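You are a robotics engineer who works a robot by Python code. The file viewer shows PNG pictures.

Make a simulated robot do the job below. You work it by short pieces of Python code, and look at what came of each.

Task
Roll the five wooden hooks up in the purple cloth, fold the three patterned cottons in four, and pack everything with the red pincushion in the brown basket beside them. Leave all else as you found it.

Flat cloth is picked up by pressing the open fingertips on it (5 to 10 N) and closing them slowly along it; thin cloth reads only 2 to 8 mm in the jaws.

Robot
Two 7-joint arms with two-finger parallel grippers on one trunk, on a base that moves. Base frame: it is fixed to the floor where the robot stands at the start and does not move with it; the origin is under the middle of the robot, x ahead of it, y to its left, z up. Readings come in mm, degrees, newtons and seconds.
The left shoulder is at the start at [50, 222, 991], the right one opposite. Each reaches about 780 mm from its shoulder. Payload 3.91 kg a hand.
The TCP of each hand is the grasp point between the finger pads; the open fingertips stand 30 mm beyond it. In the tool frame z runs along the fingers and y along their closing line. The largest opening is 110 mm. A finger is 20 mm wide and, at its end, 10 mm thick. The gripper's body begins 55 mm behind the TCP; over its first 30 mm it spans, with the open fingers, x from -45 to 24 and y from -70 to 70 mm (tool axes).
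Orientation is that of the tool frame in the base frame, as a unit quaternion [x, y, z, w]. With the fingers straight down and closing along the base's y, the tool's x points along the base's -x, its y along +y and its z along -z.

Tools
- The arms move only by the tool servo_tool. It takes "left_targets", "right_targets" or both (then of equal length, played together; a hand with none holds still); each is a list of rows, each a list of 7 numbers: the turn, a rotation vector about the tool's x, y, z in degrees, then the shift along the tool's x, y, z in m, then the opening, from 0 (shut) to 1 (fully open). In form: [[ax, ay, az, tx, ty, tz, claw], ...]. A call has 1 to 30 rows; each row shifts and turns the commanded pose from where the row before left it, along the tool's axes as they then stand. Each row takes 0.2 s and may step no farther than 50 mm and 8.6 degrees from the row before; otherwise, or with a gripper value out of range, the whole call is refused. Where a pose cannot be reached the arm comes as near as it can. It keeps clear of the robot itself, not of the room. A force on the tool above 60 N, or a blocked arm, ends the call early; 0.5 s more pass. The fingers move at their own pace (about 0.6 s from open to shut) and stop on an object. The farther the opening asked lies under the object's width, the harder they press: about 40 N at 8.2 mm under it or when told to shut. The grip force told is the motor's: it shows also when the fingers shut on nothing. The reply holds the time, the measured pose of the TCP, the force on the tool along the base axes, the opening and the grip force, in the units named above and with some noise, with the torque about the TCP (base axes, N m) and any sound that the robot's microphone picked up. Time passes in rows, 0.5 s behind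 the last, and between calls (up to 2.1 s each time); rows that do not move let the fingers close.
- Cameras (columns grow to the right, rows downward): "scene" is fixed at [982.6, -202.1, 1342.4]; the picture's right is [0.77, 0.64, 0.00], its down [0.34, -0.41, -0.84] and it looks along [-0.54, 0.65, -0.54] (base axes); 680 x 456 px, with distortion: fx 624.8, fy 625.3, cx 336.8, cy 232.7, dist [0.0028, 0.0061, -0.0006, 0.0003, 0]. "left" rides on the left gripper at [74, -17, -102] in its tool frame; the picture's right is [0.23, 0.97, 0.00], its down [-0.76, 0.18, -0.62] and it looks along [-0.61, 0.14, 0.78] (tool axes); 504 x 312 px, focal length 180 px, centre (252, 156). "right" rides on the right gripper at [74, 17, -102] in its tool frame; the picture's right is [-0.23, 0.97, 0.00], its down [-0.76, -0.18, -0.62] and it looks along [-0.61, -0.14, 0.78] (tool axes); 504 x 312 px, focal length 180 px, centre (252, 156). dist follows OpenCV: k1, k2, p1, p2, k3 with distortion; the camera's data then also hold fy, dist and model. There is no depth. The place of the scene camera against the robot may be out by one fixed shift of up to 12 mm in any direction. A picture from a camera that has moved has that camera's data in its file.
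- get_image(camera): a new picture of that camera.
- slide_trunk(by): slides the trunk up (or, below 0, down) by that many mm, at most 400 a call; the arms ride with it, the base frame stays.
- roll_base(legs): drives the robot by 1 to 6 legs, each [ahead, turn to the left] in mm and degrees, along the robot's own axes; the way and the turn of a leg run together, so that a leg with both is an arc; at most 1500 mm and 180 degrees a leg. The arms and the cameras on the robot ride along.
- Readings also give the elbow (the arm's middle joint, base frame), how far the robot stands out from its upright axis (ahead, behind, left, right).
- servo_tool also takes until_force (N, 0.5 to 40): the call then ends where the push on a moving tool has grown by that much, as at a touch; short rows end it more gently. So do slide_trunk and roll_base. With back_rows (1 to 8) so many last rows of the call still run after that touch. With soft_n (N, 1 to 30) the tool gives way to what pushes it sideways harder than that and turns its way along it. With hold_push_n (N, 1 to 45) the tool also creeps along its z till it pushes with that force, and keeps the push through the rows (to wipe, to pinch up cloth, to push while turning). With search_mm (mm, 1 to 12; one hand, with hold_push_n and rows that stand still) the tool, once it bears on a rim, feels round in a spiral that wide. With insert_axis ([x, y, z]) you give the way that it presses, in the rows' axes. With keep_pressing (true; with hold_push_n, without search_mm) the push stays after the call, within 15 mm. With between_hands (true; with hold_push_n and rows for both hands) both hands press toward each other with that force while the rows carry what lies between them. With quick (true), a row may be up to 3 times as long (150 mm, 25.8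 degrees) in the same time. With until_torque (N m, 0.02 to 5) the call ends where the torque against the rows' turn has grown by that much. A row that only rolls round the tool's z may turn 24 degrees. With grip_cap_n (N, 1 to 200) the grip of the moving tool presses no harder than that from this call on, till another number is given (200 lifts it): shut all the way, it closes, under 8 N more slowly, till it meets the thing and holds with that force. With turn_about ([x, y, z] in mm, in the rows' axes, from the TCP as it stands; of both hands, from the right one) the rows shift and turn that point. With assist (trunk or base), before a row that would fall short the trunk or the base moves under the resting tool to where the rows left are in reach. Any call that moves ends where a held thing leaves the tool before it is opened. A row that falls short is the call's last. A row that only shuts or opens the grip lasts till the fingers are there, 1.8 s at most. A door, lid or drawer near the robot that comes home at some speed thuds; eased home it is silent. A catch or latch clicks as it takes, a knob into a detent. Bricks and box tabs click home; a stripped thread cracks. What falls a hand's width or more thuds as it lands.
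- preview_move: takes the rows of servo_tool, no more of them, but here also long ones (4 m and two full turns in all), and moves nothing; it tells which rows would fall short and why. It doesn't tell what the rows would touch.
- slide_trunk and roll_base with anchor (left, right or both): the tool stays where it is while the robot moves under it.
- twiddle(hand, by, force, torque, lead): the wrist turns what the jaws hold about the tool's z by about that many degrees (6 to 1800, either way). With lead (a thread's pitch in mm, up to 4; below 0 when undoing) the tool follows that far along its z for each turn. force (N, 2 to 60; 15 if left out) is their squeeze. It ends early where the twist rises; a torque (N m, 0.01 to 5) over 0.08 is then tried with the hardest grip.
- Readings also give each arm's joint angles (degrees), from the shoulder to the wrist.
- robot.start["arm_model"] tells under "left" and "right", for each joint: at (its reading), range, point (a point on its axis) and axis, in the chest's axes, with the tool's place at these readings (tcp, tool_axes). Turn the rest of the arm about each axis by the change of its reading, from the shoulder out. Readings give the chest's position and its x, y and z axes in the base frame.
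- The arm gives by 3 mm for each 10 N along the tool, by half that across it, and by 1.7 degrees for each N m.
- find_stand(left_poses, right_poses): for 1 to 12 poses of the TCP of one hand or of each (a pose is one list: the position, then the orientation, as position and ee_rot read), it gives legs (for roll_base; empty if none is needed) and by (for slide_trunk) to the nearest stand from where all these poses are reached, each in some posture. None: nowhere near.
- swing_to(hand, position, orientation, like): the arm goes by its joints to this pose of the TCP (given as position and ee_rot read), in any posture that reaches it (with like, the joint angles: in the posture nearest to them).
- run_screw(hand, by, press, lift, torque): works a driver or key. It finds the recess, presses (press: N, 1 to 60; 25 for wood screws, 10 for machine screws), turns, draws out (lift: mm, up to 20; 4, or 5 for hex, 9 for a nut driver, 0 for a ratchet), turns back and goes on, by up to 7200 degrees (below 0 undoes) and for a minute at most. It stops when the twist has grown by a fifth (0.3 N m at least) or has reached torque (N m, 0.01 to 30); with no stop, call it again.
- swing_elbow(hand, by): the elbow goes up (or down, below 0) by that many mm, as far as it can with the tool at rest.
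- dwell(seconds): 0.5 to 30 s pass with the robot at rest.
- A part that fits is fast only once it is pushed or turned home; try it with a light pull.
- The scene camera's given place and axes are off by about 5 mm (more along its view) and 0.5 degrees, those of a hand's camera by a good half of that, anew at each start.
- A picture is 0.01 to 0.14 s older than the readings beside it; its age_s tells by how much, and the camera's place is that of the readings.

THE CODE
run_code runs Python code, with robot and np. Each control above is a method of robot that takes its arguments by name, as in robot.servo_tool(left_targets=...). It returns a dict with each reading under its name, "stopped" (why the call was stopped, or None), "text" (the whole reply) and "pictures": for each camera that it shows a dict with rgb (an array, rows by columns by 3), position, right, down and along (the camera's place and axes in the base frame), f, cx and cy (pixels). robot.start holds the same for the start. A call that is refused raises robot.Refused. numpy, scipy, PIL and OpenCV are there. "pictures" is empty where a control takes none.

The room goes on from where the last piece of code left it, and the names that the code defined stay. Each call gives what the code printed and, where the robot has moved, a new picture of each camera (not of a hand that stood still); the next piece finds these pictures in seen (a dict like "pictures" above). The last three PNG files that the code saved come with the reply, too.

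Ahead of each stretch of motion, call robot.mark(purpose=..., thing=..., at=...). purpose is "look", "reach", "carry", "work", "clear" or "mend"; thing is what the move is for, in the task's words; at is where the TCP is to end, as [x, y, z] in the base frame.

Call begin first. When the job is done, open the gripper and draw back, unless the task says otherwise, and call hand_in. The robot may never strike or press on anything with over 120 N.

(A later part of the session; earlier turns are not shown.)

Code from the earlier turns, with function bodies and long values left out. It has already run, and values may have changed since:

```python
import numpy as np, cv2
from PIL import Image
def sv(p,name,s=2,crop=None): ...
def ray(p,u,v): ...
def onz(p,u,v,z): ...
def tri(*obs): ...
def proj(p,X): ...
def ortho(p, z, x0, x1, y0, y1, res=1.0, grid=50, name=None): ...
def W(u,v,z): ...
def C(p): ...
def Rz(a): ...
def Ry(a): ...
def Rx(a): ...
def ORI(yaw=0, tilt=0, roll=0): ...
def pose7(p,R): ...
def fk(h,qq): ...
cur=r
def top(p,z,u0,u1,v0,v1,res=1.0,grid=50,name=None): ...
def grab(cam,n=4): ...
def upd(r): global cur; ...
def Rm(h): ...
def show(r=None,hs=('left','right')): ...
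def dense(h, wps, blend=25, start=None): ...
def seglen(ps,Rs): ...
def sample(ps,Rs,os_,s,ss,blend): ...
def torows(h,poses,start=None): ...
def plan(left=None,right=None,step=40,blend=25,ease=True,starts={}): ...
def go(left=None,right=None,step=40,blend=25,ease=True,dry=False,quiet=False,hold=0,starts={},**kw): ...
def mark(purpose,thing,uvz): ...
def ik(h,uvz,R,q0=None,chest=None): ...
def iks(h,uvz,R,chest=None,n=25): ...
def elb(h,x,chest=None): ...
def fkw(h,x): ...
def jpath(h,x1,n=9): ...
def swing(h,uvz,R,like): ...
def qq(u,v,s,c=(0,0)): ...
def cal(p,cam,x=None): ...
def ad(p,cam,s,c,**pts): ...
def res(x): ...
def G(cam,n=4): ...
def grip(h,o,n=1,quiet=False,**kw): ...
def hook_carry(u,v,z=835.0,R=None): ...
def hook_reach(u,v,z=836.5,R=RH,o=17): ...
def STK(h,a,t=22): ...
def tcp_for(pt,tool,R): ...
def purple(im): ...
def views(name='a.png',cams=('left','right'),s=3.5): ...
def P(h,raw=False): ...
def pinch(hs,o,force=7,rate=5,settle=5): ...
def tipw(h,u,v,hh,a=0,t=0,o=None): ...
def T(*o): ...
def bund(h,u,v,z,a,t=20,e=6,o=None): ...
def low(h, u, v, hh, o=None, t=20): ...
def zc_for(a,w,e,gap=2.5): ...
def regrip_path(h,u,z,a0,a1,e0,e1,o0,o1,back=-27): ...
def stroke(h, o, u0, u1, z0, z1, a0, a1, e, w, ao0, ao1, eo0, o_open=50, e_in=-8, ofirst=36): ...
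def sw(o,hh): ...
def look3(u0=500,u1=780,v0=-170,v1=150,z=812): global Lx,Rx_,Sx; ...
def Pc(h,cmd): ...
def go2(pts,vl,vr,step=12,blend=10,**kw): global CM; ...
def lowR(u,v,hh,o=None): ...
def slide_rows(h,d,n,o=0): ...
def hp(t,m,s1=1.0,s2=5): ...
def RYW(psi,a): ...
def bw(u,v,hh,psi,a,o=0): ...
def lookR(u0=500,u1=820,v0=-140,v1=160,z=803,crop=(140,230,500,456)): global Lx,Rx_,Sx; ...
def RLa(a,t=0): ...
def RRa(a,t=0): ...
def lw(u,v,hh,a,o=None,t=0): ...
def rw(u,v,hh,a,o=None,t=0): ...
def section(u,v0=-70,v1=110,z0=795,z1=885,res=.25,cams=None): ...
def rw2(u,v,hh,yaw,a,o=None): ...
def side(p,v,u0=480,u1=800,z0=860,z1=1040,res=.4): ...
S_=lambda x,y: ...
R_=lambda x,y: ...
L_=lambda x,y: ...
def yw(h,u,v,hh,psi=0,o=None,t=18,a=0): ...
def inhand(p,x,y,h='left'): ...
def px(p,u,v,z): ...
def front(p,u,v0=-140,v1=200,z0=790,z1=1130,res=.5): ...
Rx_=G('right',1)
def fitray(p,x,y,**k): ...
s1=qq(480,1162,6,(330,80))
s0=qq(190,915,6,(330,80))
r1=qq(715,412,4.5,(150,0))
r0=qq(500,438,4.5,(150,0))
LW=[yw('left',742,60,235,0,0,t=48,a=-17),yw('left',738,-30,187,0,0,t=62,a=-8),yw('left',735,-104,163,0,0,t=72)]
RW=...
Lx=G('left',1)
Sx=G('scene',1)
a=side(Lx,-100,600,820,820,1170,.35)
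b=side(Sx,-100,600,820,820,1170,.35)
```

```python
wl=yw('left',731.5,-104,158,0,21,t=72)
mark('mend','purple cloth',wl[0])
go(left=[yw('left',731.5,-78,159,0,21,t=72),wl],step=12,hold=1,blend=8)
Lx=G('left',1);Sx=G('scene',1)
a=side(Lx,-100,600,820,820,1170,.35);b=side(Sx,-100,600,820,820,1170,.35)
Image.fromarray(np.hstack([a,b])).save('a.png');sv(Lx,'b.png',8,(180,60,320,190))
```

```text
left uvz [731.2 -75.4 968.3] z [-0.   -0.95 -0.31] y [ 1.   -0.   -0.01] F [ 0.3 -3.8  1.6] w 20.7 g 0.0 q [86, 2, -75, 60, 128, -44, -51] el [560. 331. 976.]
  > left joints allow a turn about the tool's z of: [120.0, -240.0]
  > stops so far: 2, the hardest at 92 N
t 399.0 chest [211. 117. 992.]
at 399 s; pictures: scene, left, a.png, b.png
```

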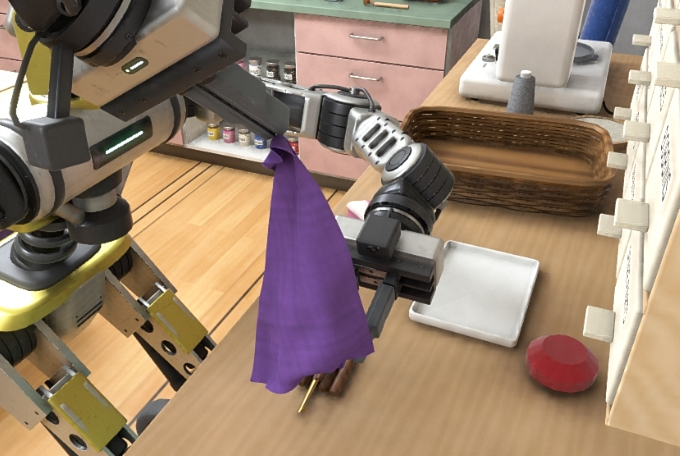

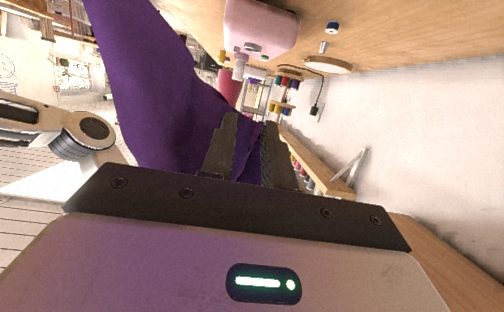

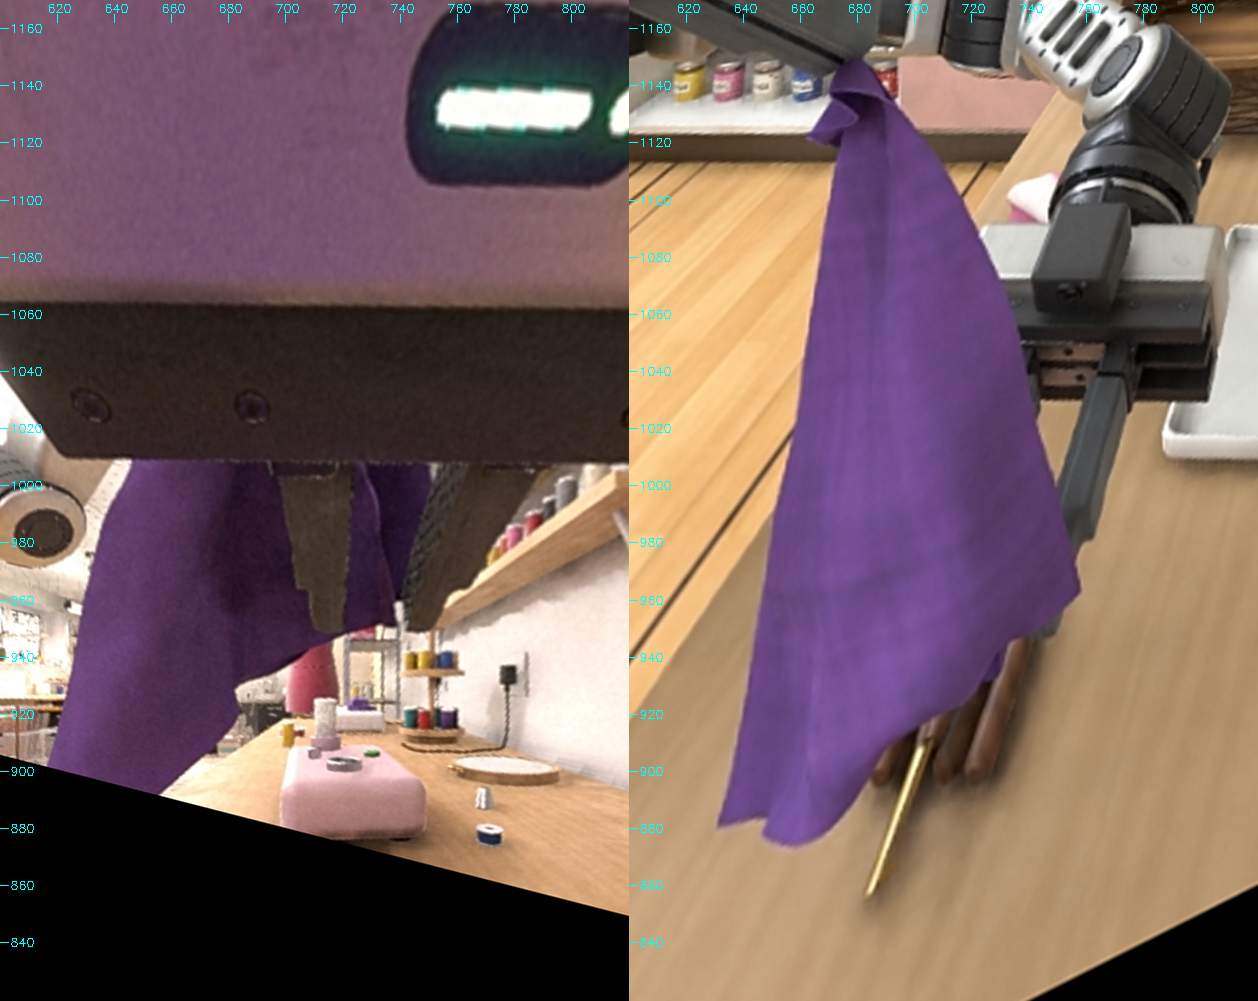

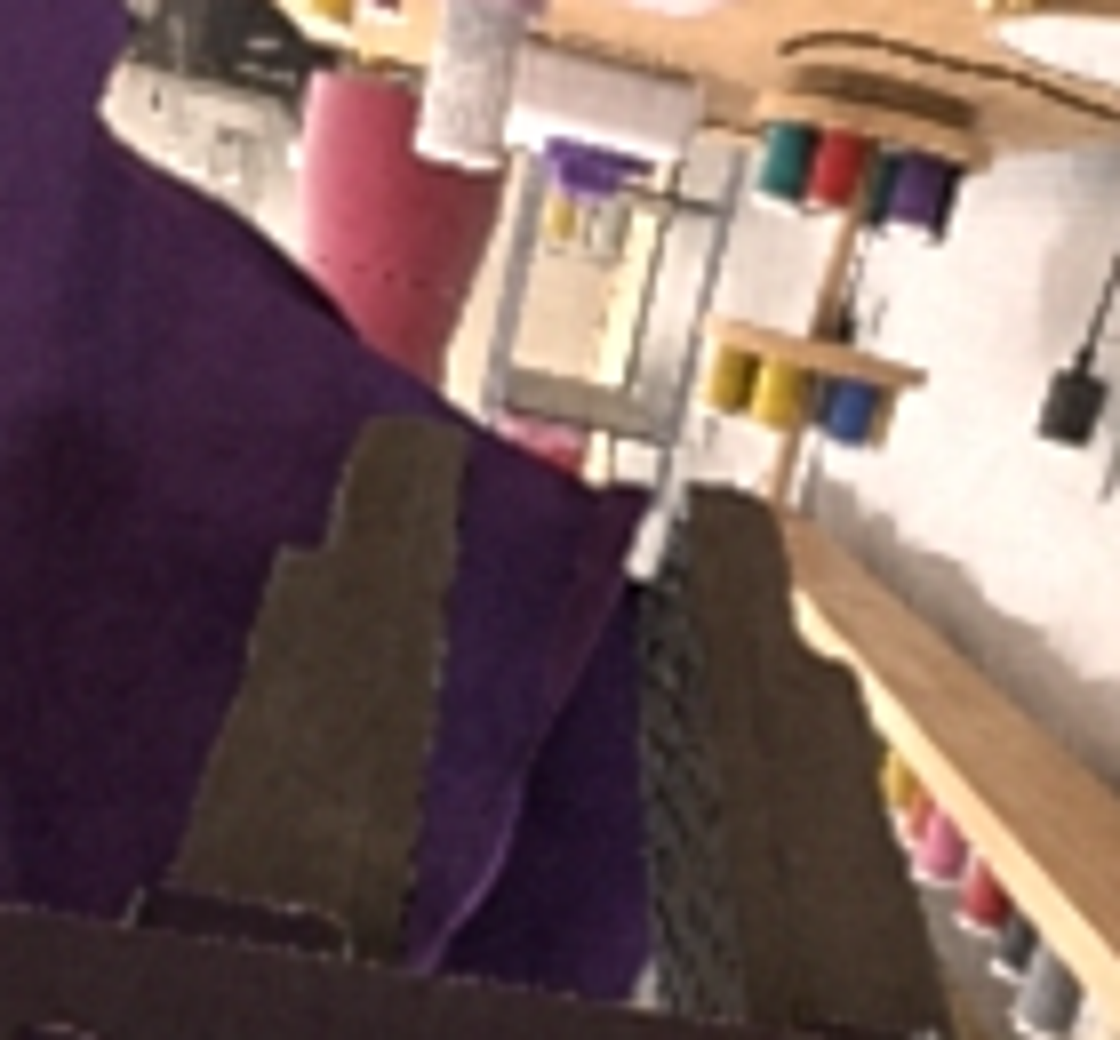

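```python
grip('left',0,n=1)
if cur['left_grip_width']>0.9:
    LW=[yw('left',738,-30,185,0,0,t=62,a=-8),yw('left',742,60,235,0,0,t=48,a=-17),yw('left',745,130,277,0,0,t=32,a=-25)]
    RW=[yw('right',700,-100,350,0,0,t=38,a=-30),yw('right',725,-85,318,0,0,t=35,a=-28),yw('right',745,-58,283,0,0,t=30,a=-25)]
    mark('carry','purple cloth',LW[-1][0])
    go(left=LW,right=RW,step=22,hold=3)
Lx=G('left',1);Sx=G('scene',1);Rx_=G('right',1)
sv(Sx,'a.png',3,(200,100,560,456));Image.fromarray(np.hstack([front(x,742) for x in (Sx,Lx,Rx_)])).save('b.png')
```

```text
left uvz [730.9 -75.5 968.1] z [-0.   -0.95 -0.31] y [ 1.   -0.   -0.01] F [ 0.2 -3.8  1.6] w 1.7 g 40.3 q [86, 2, -75, 60, 128, -44, -51] el [560. 331. 976.]
  > left joints allow a turn about the tool's z of: [120.0, -240.0]
  > stops so far: 2, the hardest at 92 N
t 402.0 chest [211. 117. 992.]
left uvz [ 734.1  145.4 1101. ] z [ 0.36 -0.53 -0.77] y [0.91 0.   0.42] F [ 0.8 -3.   0.9] w 1.7 g 39.8 q [119, 26, -85, 76, 113, -73, -42] el [ 501.  452. 1128.]
right uvz [ 734.5  -72.2 1107.5] z [ 0.37  0.51 -0.78] y [-0.91  0.   -0.42] F [-0.3 -1.   0.8] w 1.4 g 28.4 q [113, 43, -74, 75, 110, -88, -56] el [ 469. -296. 1087.]
  > left joints allow a turn about the tool's z of: [130.0, -240.0]
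  > right joints allow a turn about the tool's z of: [250.0, -110.0]
  > stops so far: 2, the hardest at 92 N
t 405.5 chest [211. 117. 992.]
at 406 s; pictures: scene, right, left, a.png
```

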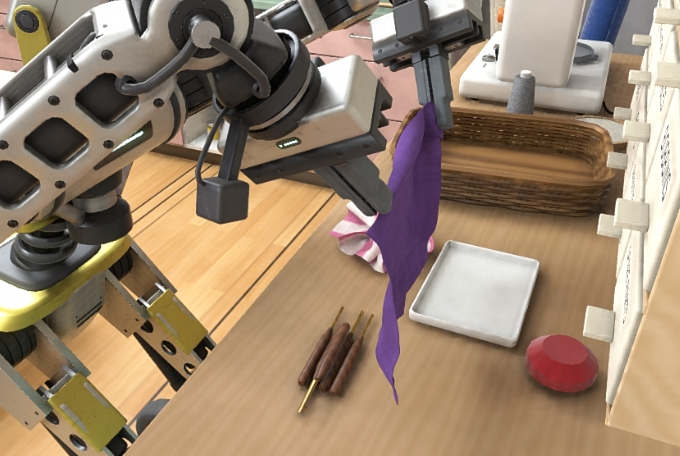

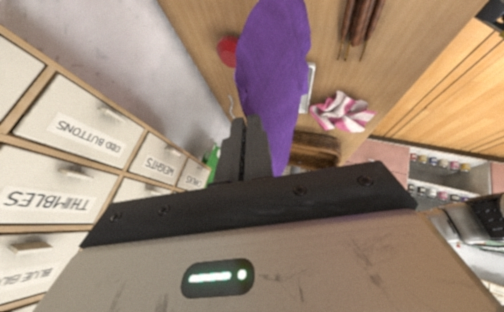

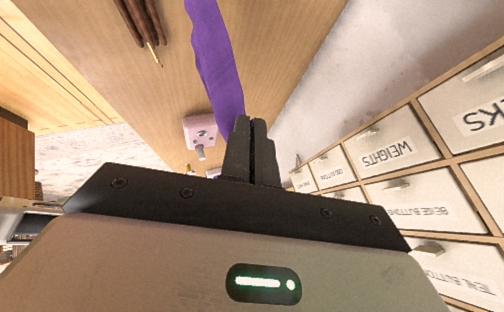

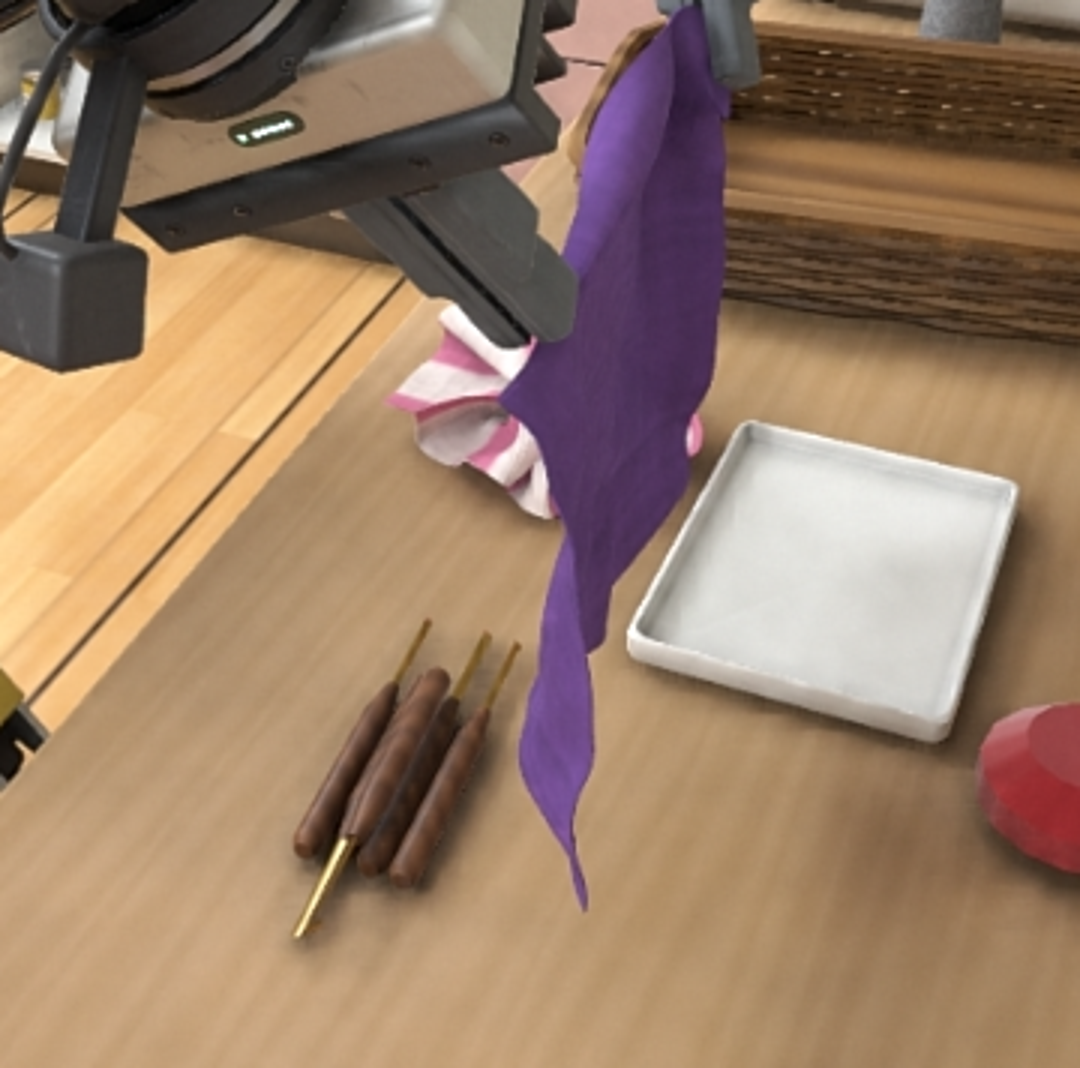

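```python
Lx=G('left',1);Sx=G('scene',1);Rx_=G('right',1)
sv(Sx,'a.png',5,(340,190,470,420))
Image.fromarray(np.hstack([cv2.resize(x['rgb'][0:190,150:340].astype(np.uint8),None,fx=4.5,fy=4.5,interpolation=cv2.INTER_CUBIC) for x in (Lx,Rx_)])).save('c.png')
for v in (-100,-85,-70): print('Rcorner',fitray(Sx,*qq(586,911,3,(200,100)),v=v))
for v in (120,135,150): print('Lcorner',fitray(Sx,*qq(590,655,3,(200,100)),v=v))
```

```text
Rcorner [ 780.8 -100.   911.1]
Rcorner [776.6 -85.  894.1]
Rcorner [772.4 -70.  877.2]
Lcorner [712.8 120.  815.7]
Lcorner [708.4 135.  802.6]
Lcorner [704.1 150.  789.6]
at 407 s; pictures: a.png, c.png
```

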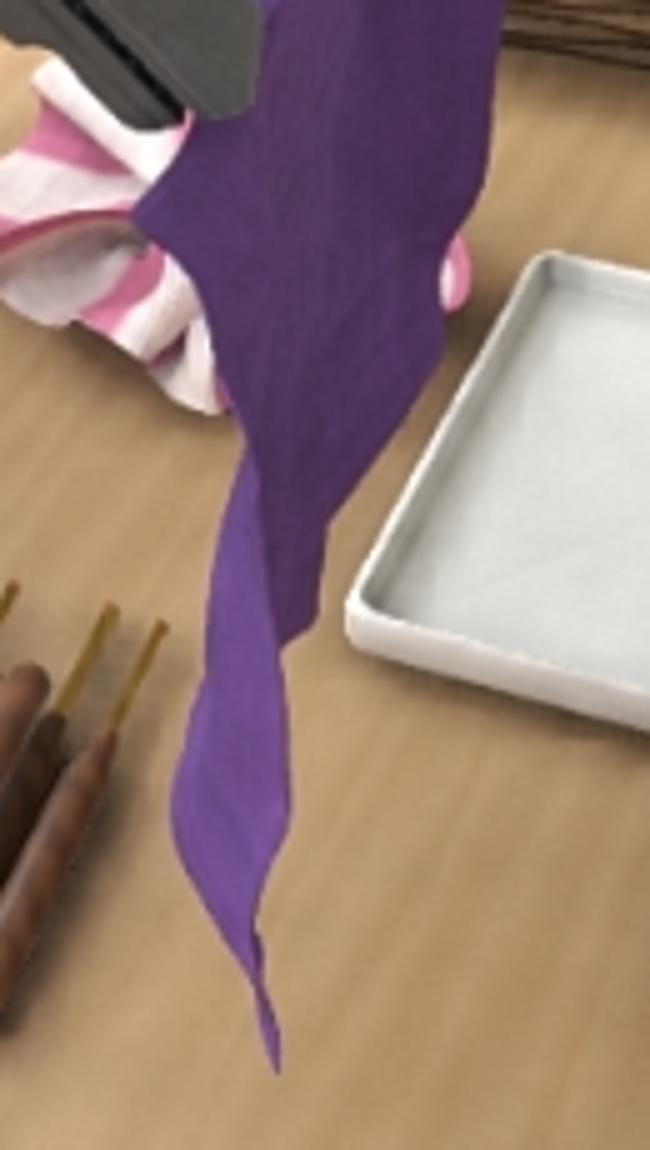

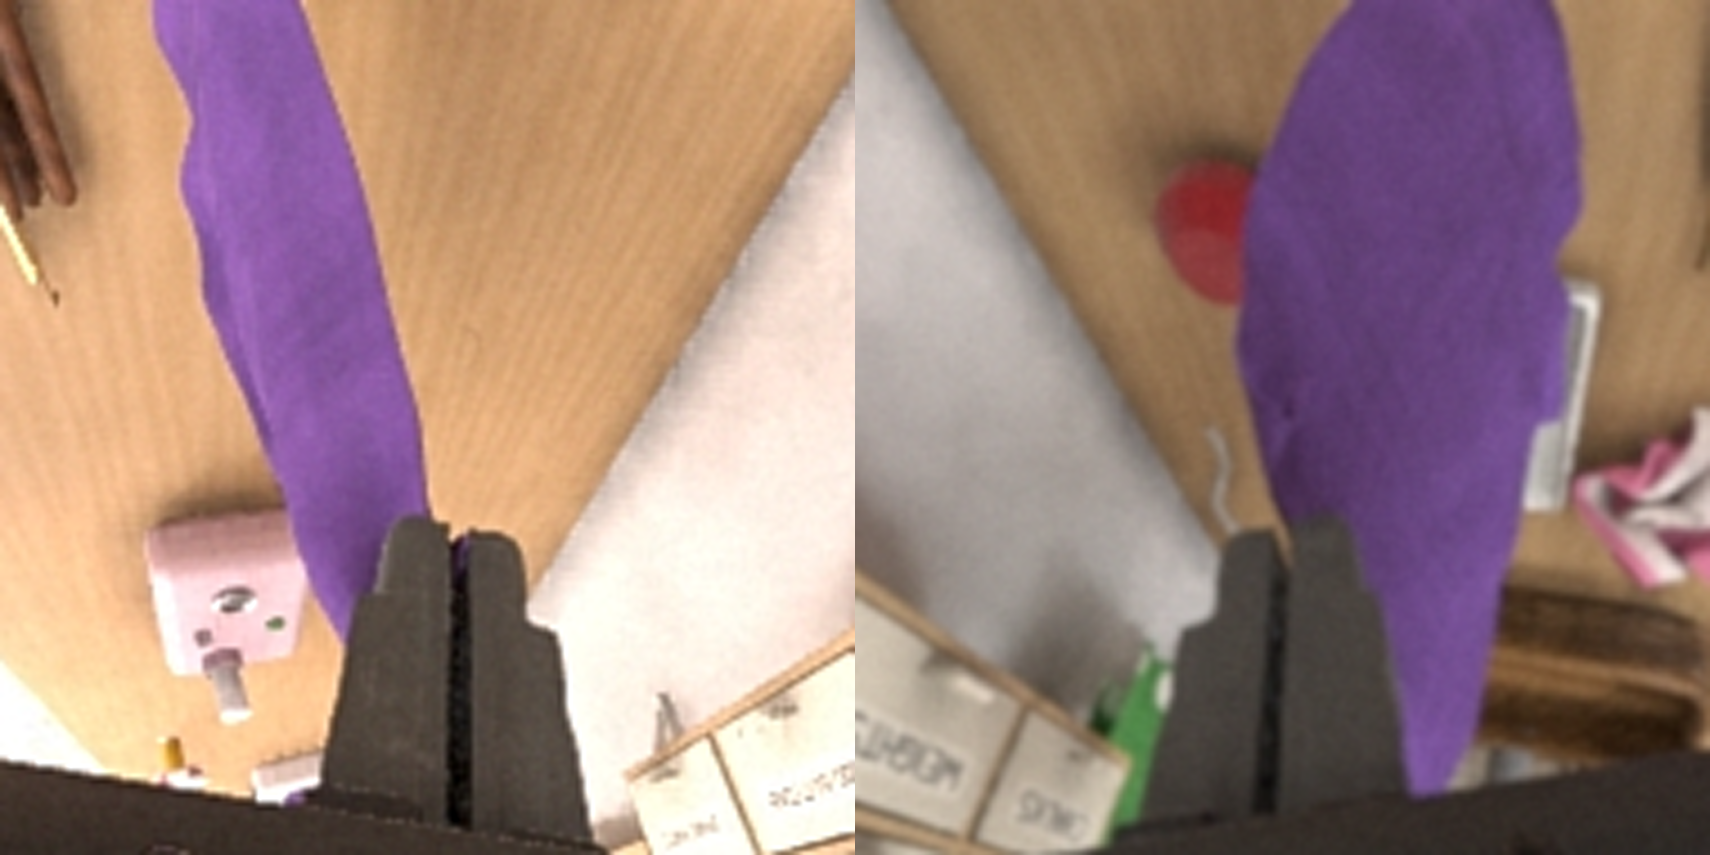

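```python
def both(u,h,a,t=28,dh=14,vl=130,vr=-60,ol=0,orr=0): return yw('left',u,vl,h,0,ol,t=t,a=a),yw('right',u,vr,h-dh,0,orr,t=t,a=a)
pts=[both(748,240,-25,30),both(728,205,-25),both(690,172,-24,26)]
mark('work','purple cloth',pts[-1][0][0])
go(left=[p[0] for p in pts],right=[p[1] for p in pts],step=14)
Lx=G('left',1);Sx=G('scene',1);Rx_=G('right',1)
sv(Sx,'a.png',4,(230,200,500,456))
Image.fromarray(np.hstack([top(x,803,600,820,-140,190,0.55,20) for x in (Lx,Rx_,Sx)])).save('c.png')
```

```text
left uvz [679.1 143.8 997. ] z [ 0.36 -0.44 -0.82] y [ 0.91 -0.01  0.41] F [-0.2 -3.4  0. ] w 1.7 g 40.0 q [117, 34, -93, 102, 103, -64, -25] el [ 493.  487. 1109.]
right uvz [678.6 -73.9 983.5] z [ 0.37  0.43 -0.82] y [-0.91 -0.   -0.41] F [-1.9  1.3  0. ] w 1.4 g 28.5 q [104, 59, -79, 106, 104, -75, -45] el [ 423. -351. 1037.]
  > left joints allow a turn about the tool's z of: [150.0, -230.0]
  > right joints allow a turn about the tool's z of: [220.0, -120.0]
  > stops so far: 2, the hardest at 92 N
t 409.5 chest [211. 117. 992.]
at 410 s; pictures: scene, right, left, a.png, c.png
```

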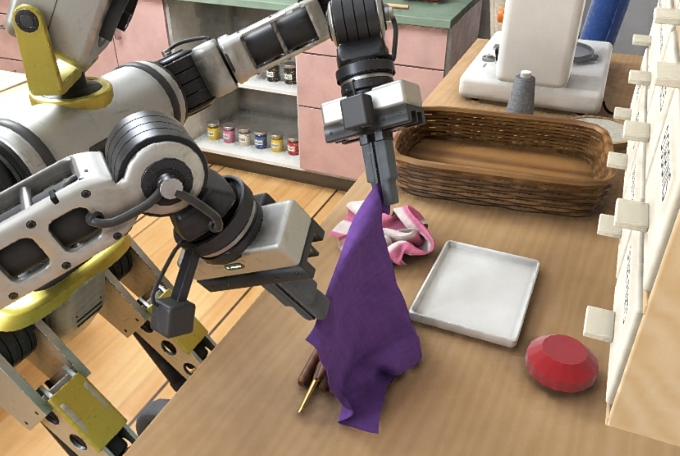

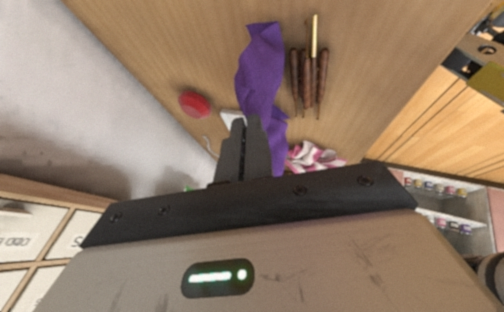

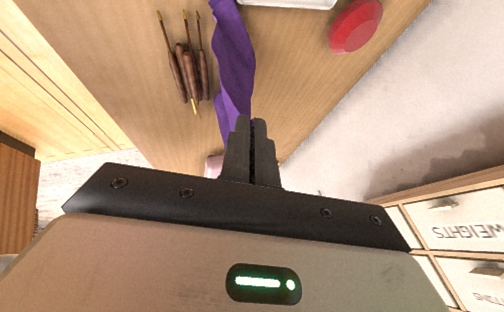

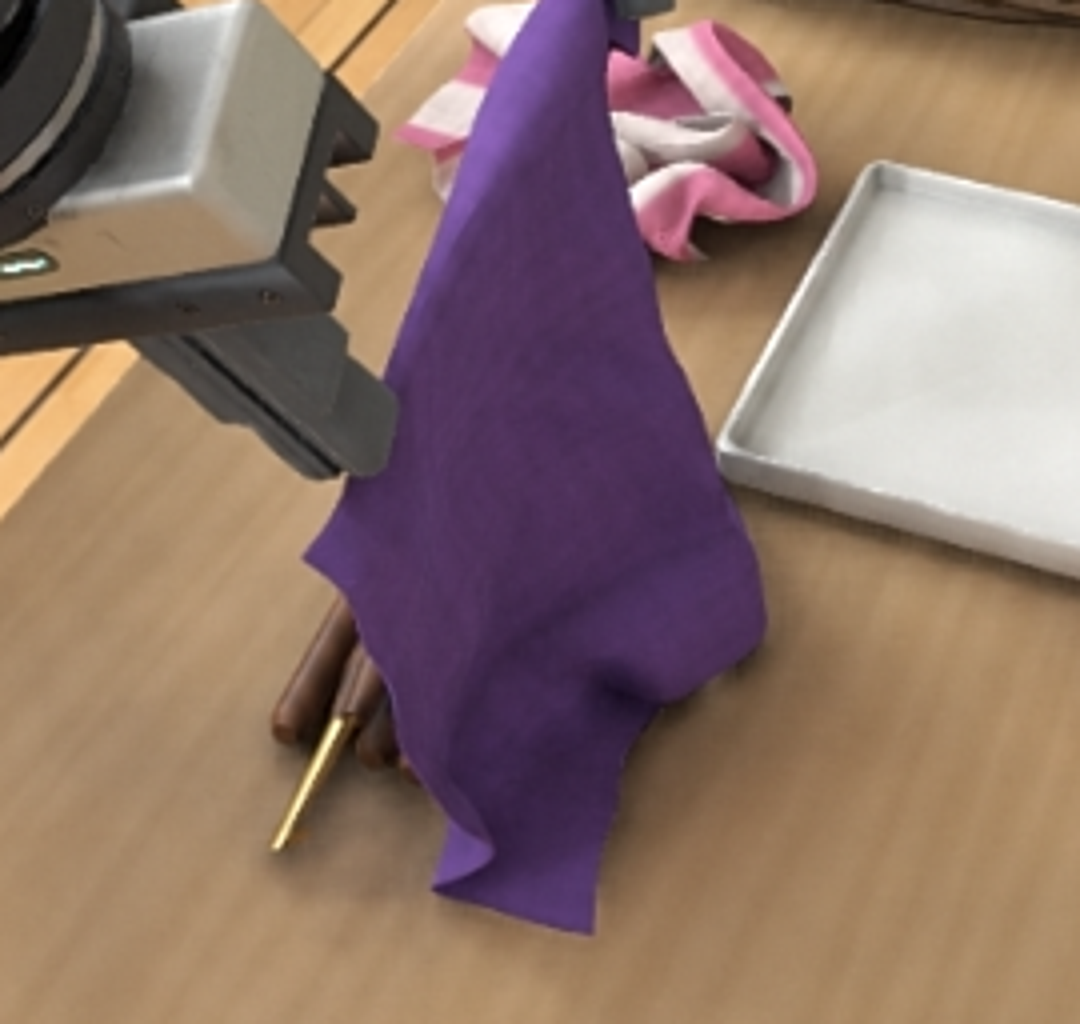

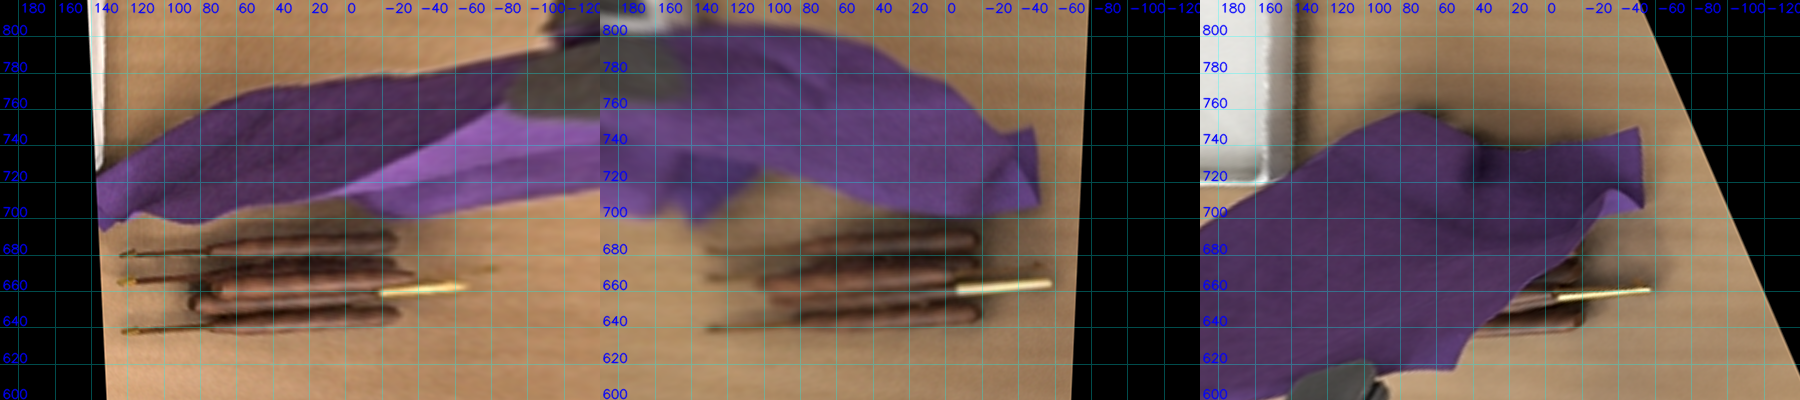

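```python
Image.fromarray(np.hstack([cv2.resize(x['rgb'][0:190,170:340].astype(np.uint8),None,fx=5.5,fy=5.5,interpolation=cv2.INTER_CUBIC) for x in (Lx,Rx_)])).save('c.png')
for v in (-100,-80,-60,-40): print('P0',fitray(Sx,*qq(305,557,4,(230,200)),v=v),'hold',fitray(Sx,*qq(345,480,4,(230,200)),v=v))
print(C(P('right')+Rm('right')@[10,0,30]),C(P('right')+Rm('right')@[-10,0,30]))
```

```text
P0 [ 694.9 -100.   955.9] hold [ 705.2 -100.   981.7]
P0 [684.6 -80.  935.8] hold [695.5 -80.  962.9]
P0 [674.4 -60.  915.6] hold [685.9 -60.  944.1]
P0 [664.2 -40.  895.4] hold [676.2 -40.  925.3]
[691.3430021  -69.94145287 954.8410697 ] [687.75791921 -51.91295639 962.72272532]
at 410 s; pictures: c.png
```

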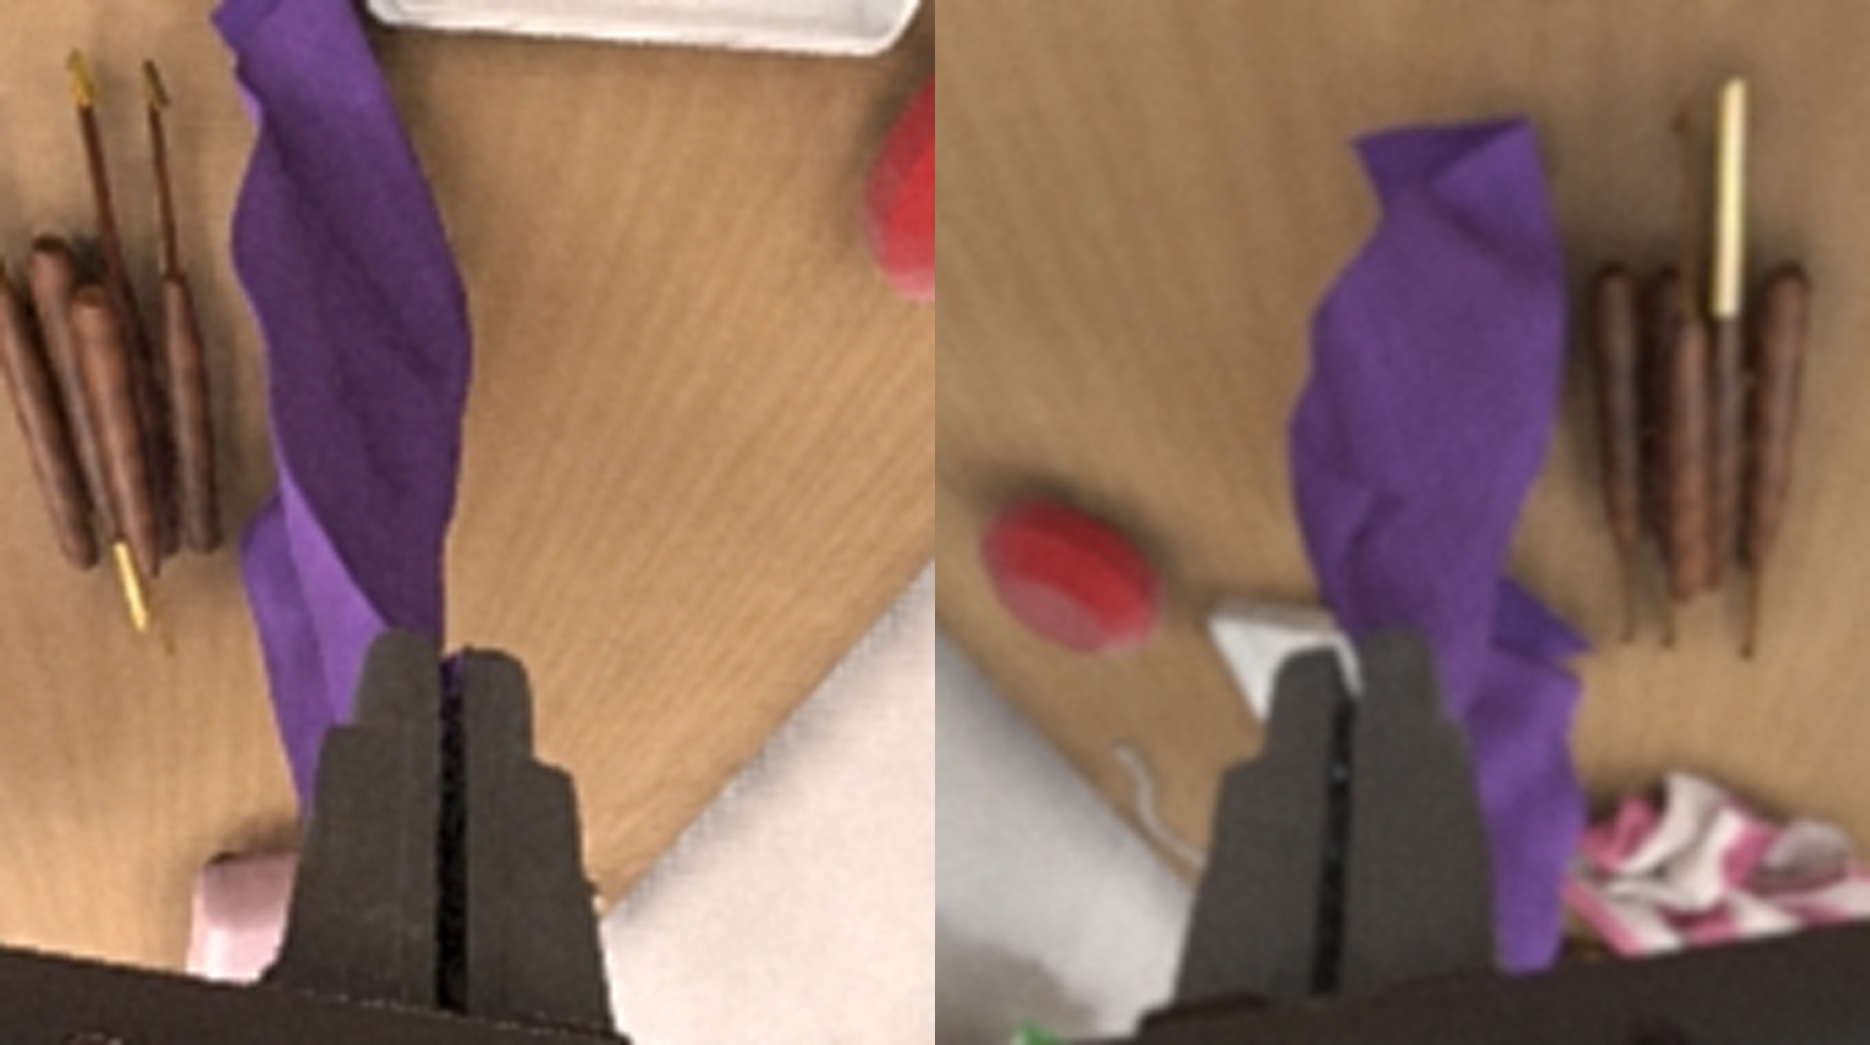

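```python
def both(u,h,a,t=28,dh=18,dv=0,vl=133,vr=-64,ol=0,orr=0): return yw('left',u,vl+dv,h,0,ol,t=t,a=a),yw('right',u,vr+dv,h-dh,0,orr,t=t,a=a)
pts=[both(735,236,-27,dv=-14),both(800,250,-32,dv=-24),both(822,238,-34,dv=-24)]
pts2=[both(795,212,-32,dv=-24),both(745,200,-28,dv=-18),both(700,188,-24,dv=-4)]
for p in pts: print(ik('left',*p[0][:2]),ik('right',*p[1][:2]))
r=go(left=[p[0] for p in pts+pts2],right=[p[1] for p in pts+pts2],step=22,dry=True,blend=12)
```

```text
(array([119.,  27., -89.,  85., 107., -68., -34.]), 0.0) (array([108.,  53., -76.,  90., 107., -80., -55.]), 0.0)
(array([117.,  20., -89.,  69., 105., -67., -45.]), 0.0) (array([107.,  46., -77.,  74., 105., -77., -66.]), 0.0)
(array([115.,  18., -90.,  66., 103., -64., -48.]), 0.0) (array([105.,  44., -77.,  71., 104., -74., -69.]), 0.0)
15 rows: every row is in reach
at 410 s; pictures: scene
```

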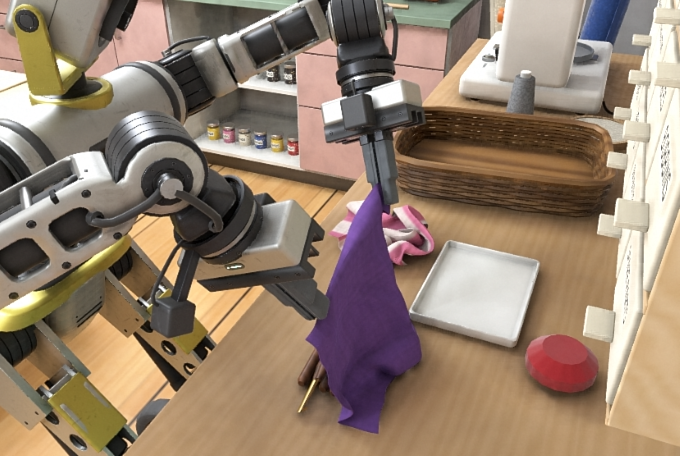

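```python
mark('mend','purple cloth',pts2[-1][0][0])
go(left=[p[0] for p in pts+pts2],right=[p[1] for p in pts+pts2],step=19,blend=12)
Lx=G('left',1);Sx=G('scene',1);Rx_=G('right',1)
sv(Sx,'a.png',4,(230,200,500,456))
Image.fromarray(np.hstack([top(x,803,600,820,-140,190,0.55,20) for x in (Lx,Rx_,Sx)])).save('c.png')
```

```text
left uvz [ 689.7  141.8 1014.1] z [ 0.36 -0.47 -0.8 ] y [0.91 0.   0.41] F [ 0.4 -5.7  0.1] w 1.7 g 40.3 q [117, 33, -92, 98, 105, -64, -28] el [ 494.  484. 1111.]
right uvz [689.4 -82.  995.8] z [ 0.36  0.48 -0.8 ] y [-0.91  0.   -0.41] F [-0.6  2.1  1.2] w 1.4 g 28.4 q [104, 59, -78, 102, 107, -76, -50] el [ 424. -351. 1038.]
  > left joints allow a turn about the tool's z of: [140.0, -230.0]
  > right joints allow a turn about the tool's z of: [220.0, -120.0]
  > stops so far: 2, the hardest at 92 N
t 413.8 chest [211. 117. 992.]
at 414 s; pictures: scene, right, left, a.png, c.png
```

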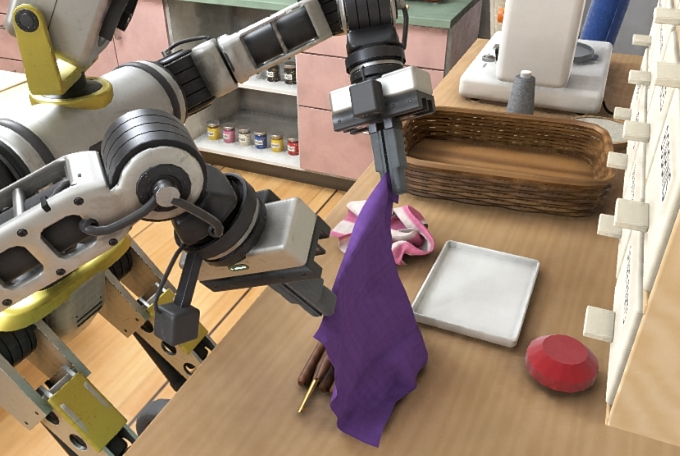

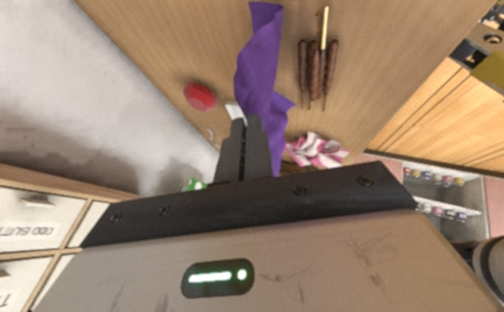

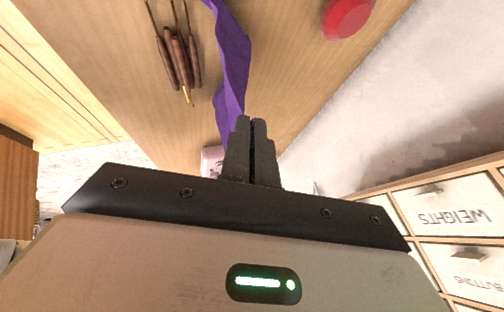

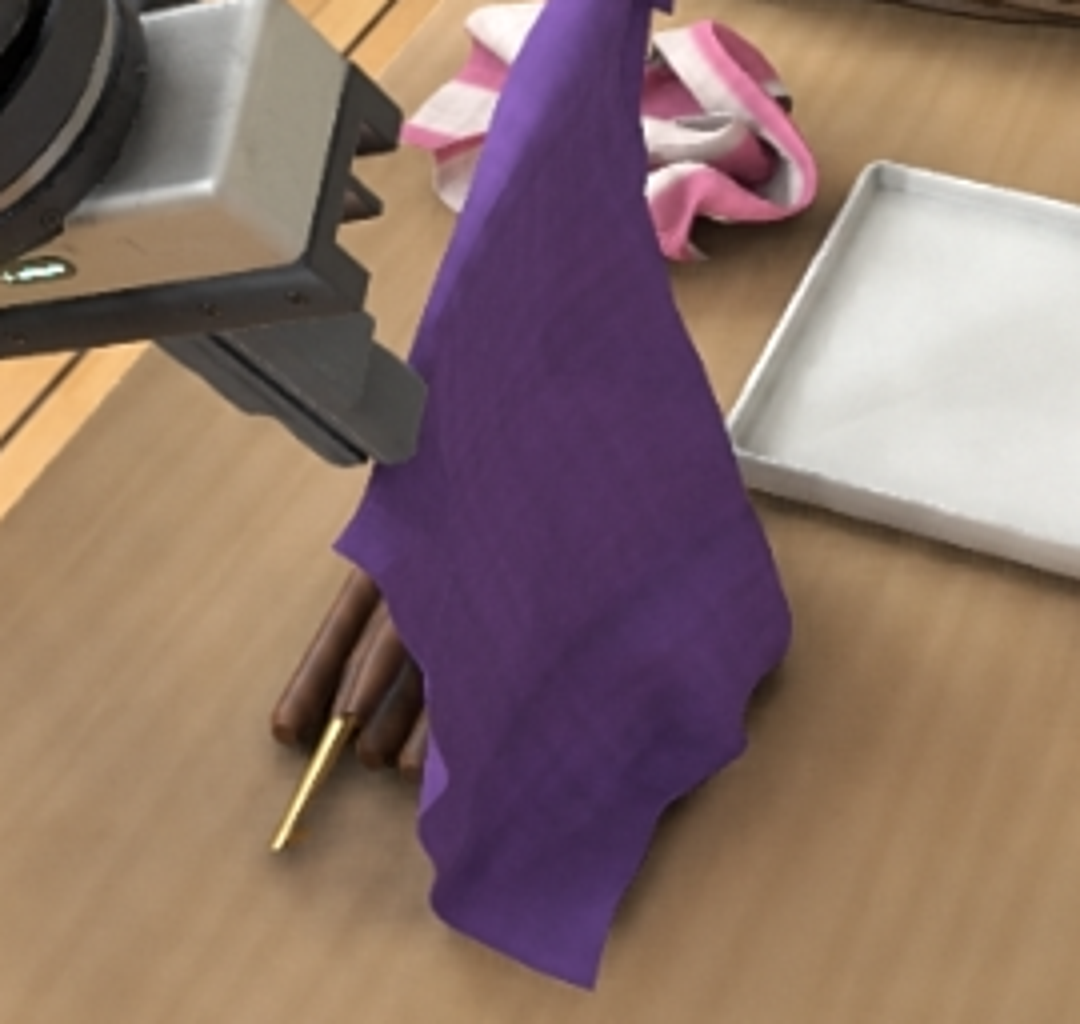

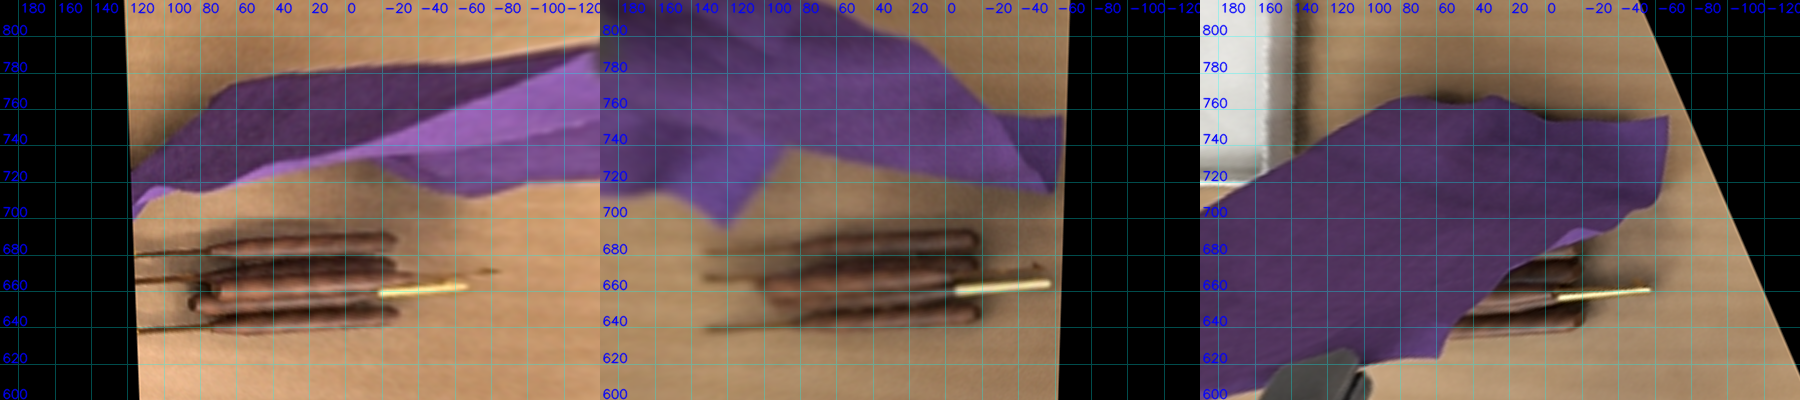

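```python
def both(u,h,a,tl=0,tr=26,dh=10,dv=0,vl=136,vr=-62,ol=0,orr=0): return yw('left',u,vl+dv,h,0,ol,t=tl,a=a),yw('right',u,vr+dv,h-dh,0,orr,t=tr,a=a)
pts=[both(735,232,-27,tl=14,dv=-18,dh=14),both(790,252,-32,tl=-4,dv=-30)]
for p in pts: print(ik('left',*p[0][:2]),ik('right',*p[1][:2]))
mark('mend','purple cloth',pts[-1][0][0])
go(left=[p[0] for p in pts],right=[p[1] for p in pts],step=19,hold=3)
Lx=G('left',1);Sx=G('scene',1);Rx_=G('right',1)
sv(Sx,'a.png',3.5,(280,130,520,456))
Image.fromarray(np.hstack([cv2.resize(x['rgb'][0:190,170:340].astype(np.uint8),None,fx=5,fy=5,interpolation=cv2.INTER_CUBIC) for x in (Lx,Rx_)])).save('c.png')
```

```text
(array([125.,  19., -95.,  81., 104., -77., -29.]), 0.0) (array([109.,  53., -77.,  90., 106., -81., -54.]), 0.0)
(array([ 127.,   -1., -102.,   54.,   98.,  -87.,  -36.]), 0.0) (array([109.,  47., -77.,  76., 104., -79., -63.]), 0.0)
left uvz [ 774.3  105.5 1077.4] z [ 0.52  0.07 -0.85] y [0.85 0.   0.52] F [-0.1 -0.8 -0.2] w 1.7 g 40.1 q [126, -1, -101, 54, 98, -87, -36] el [ 503.  313. 1165.]
right uvz [ 776.2 -105.7 1065.6] z [ 0.48  0.43 -0.76] y [-0.85  0.   -0.53] F [-1.3 -1.1  0. ] w 1.4 g 28.3 q [108, 46, -75, 76, 102, -80, -63] el [ 467. -308. 1065.]
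  > left joints allow a turn about the tool's z of: [130.0, -210.0]
  > right joints allow a turn about the tool's z of: [240.0, -110.0]
  > stops so far: 2, the hardest at 92 N
t 417.0 chest [211. 117. 992.]
at 417 s; pictures: scene, right, left, a.png, c.png
```

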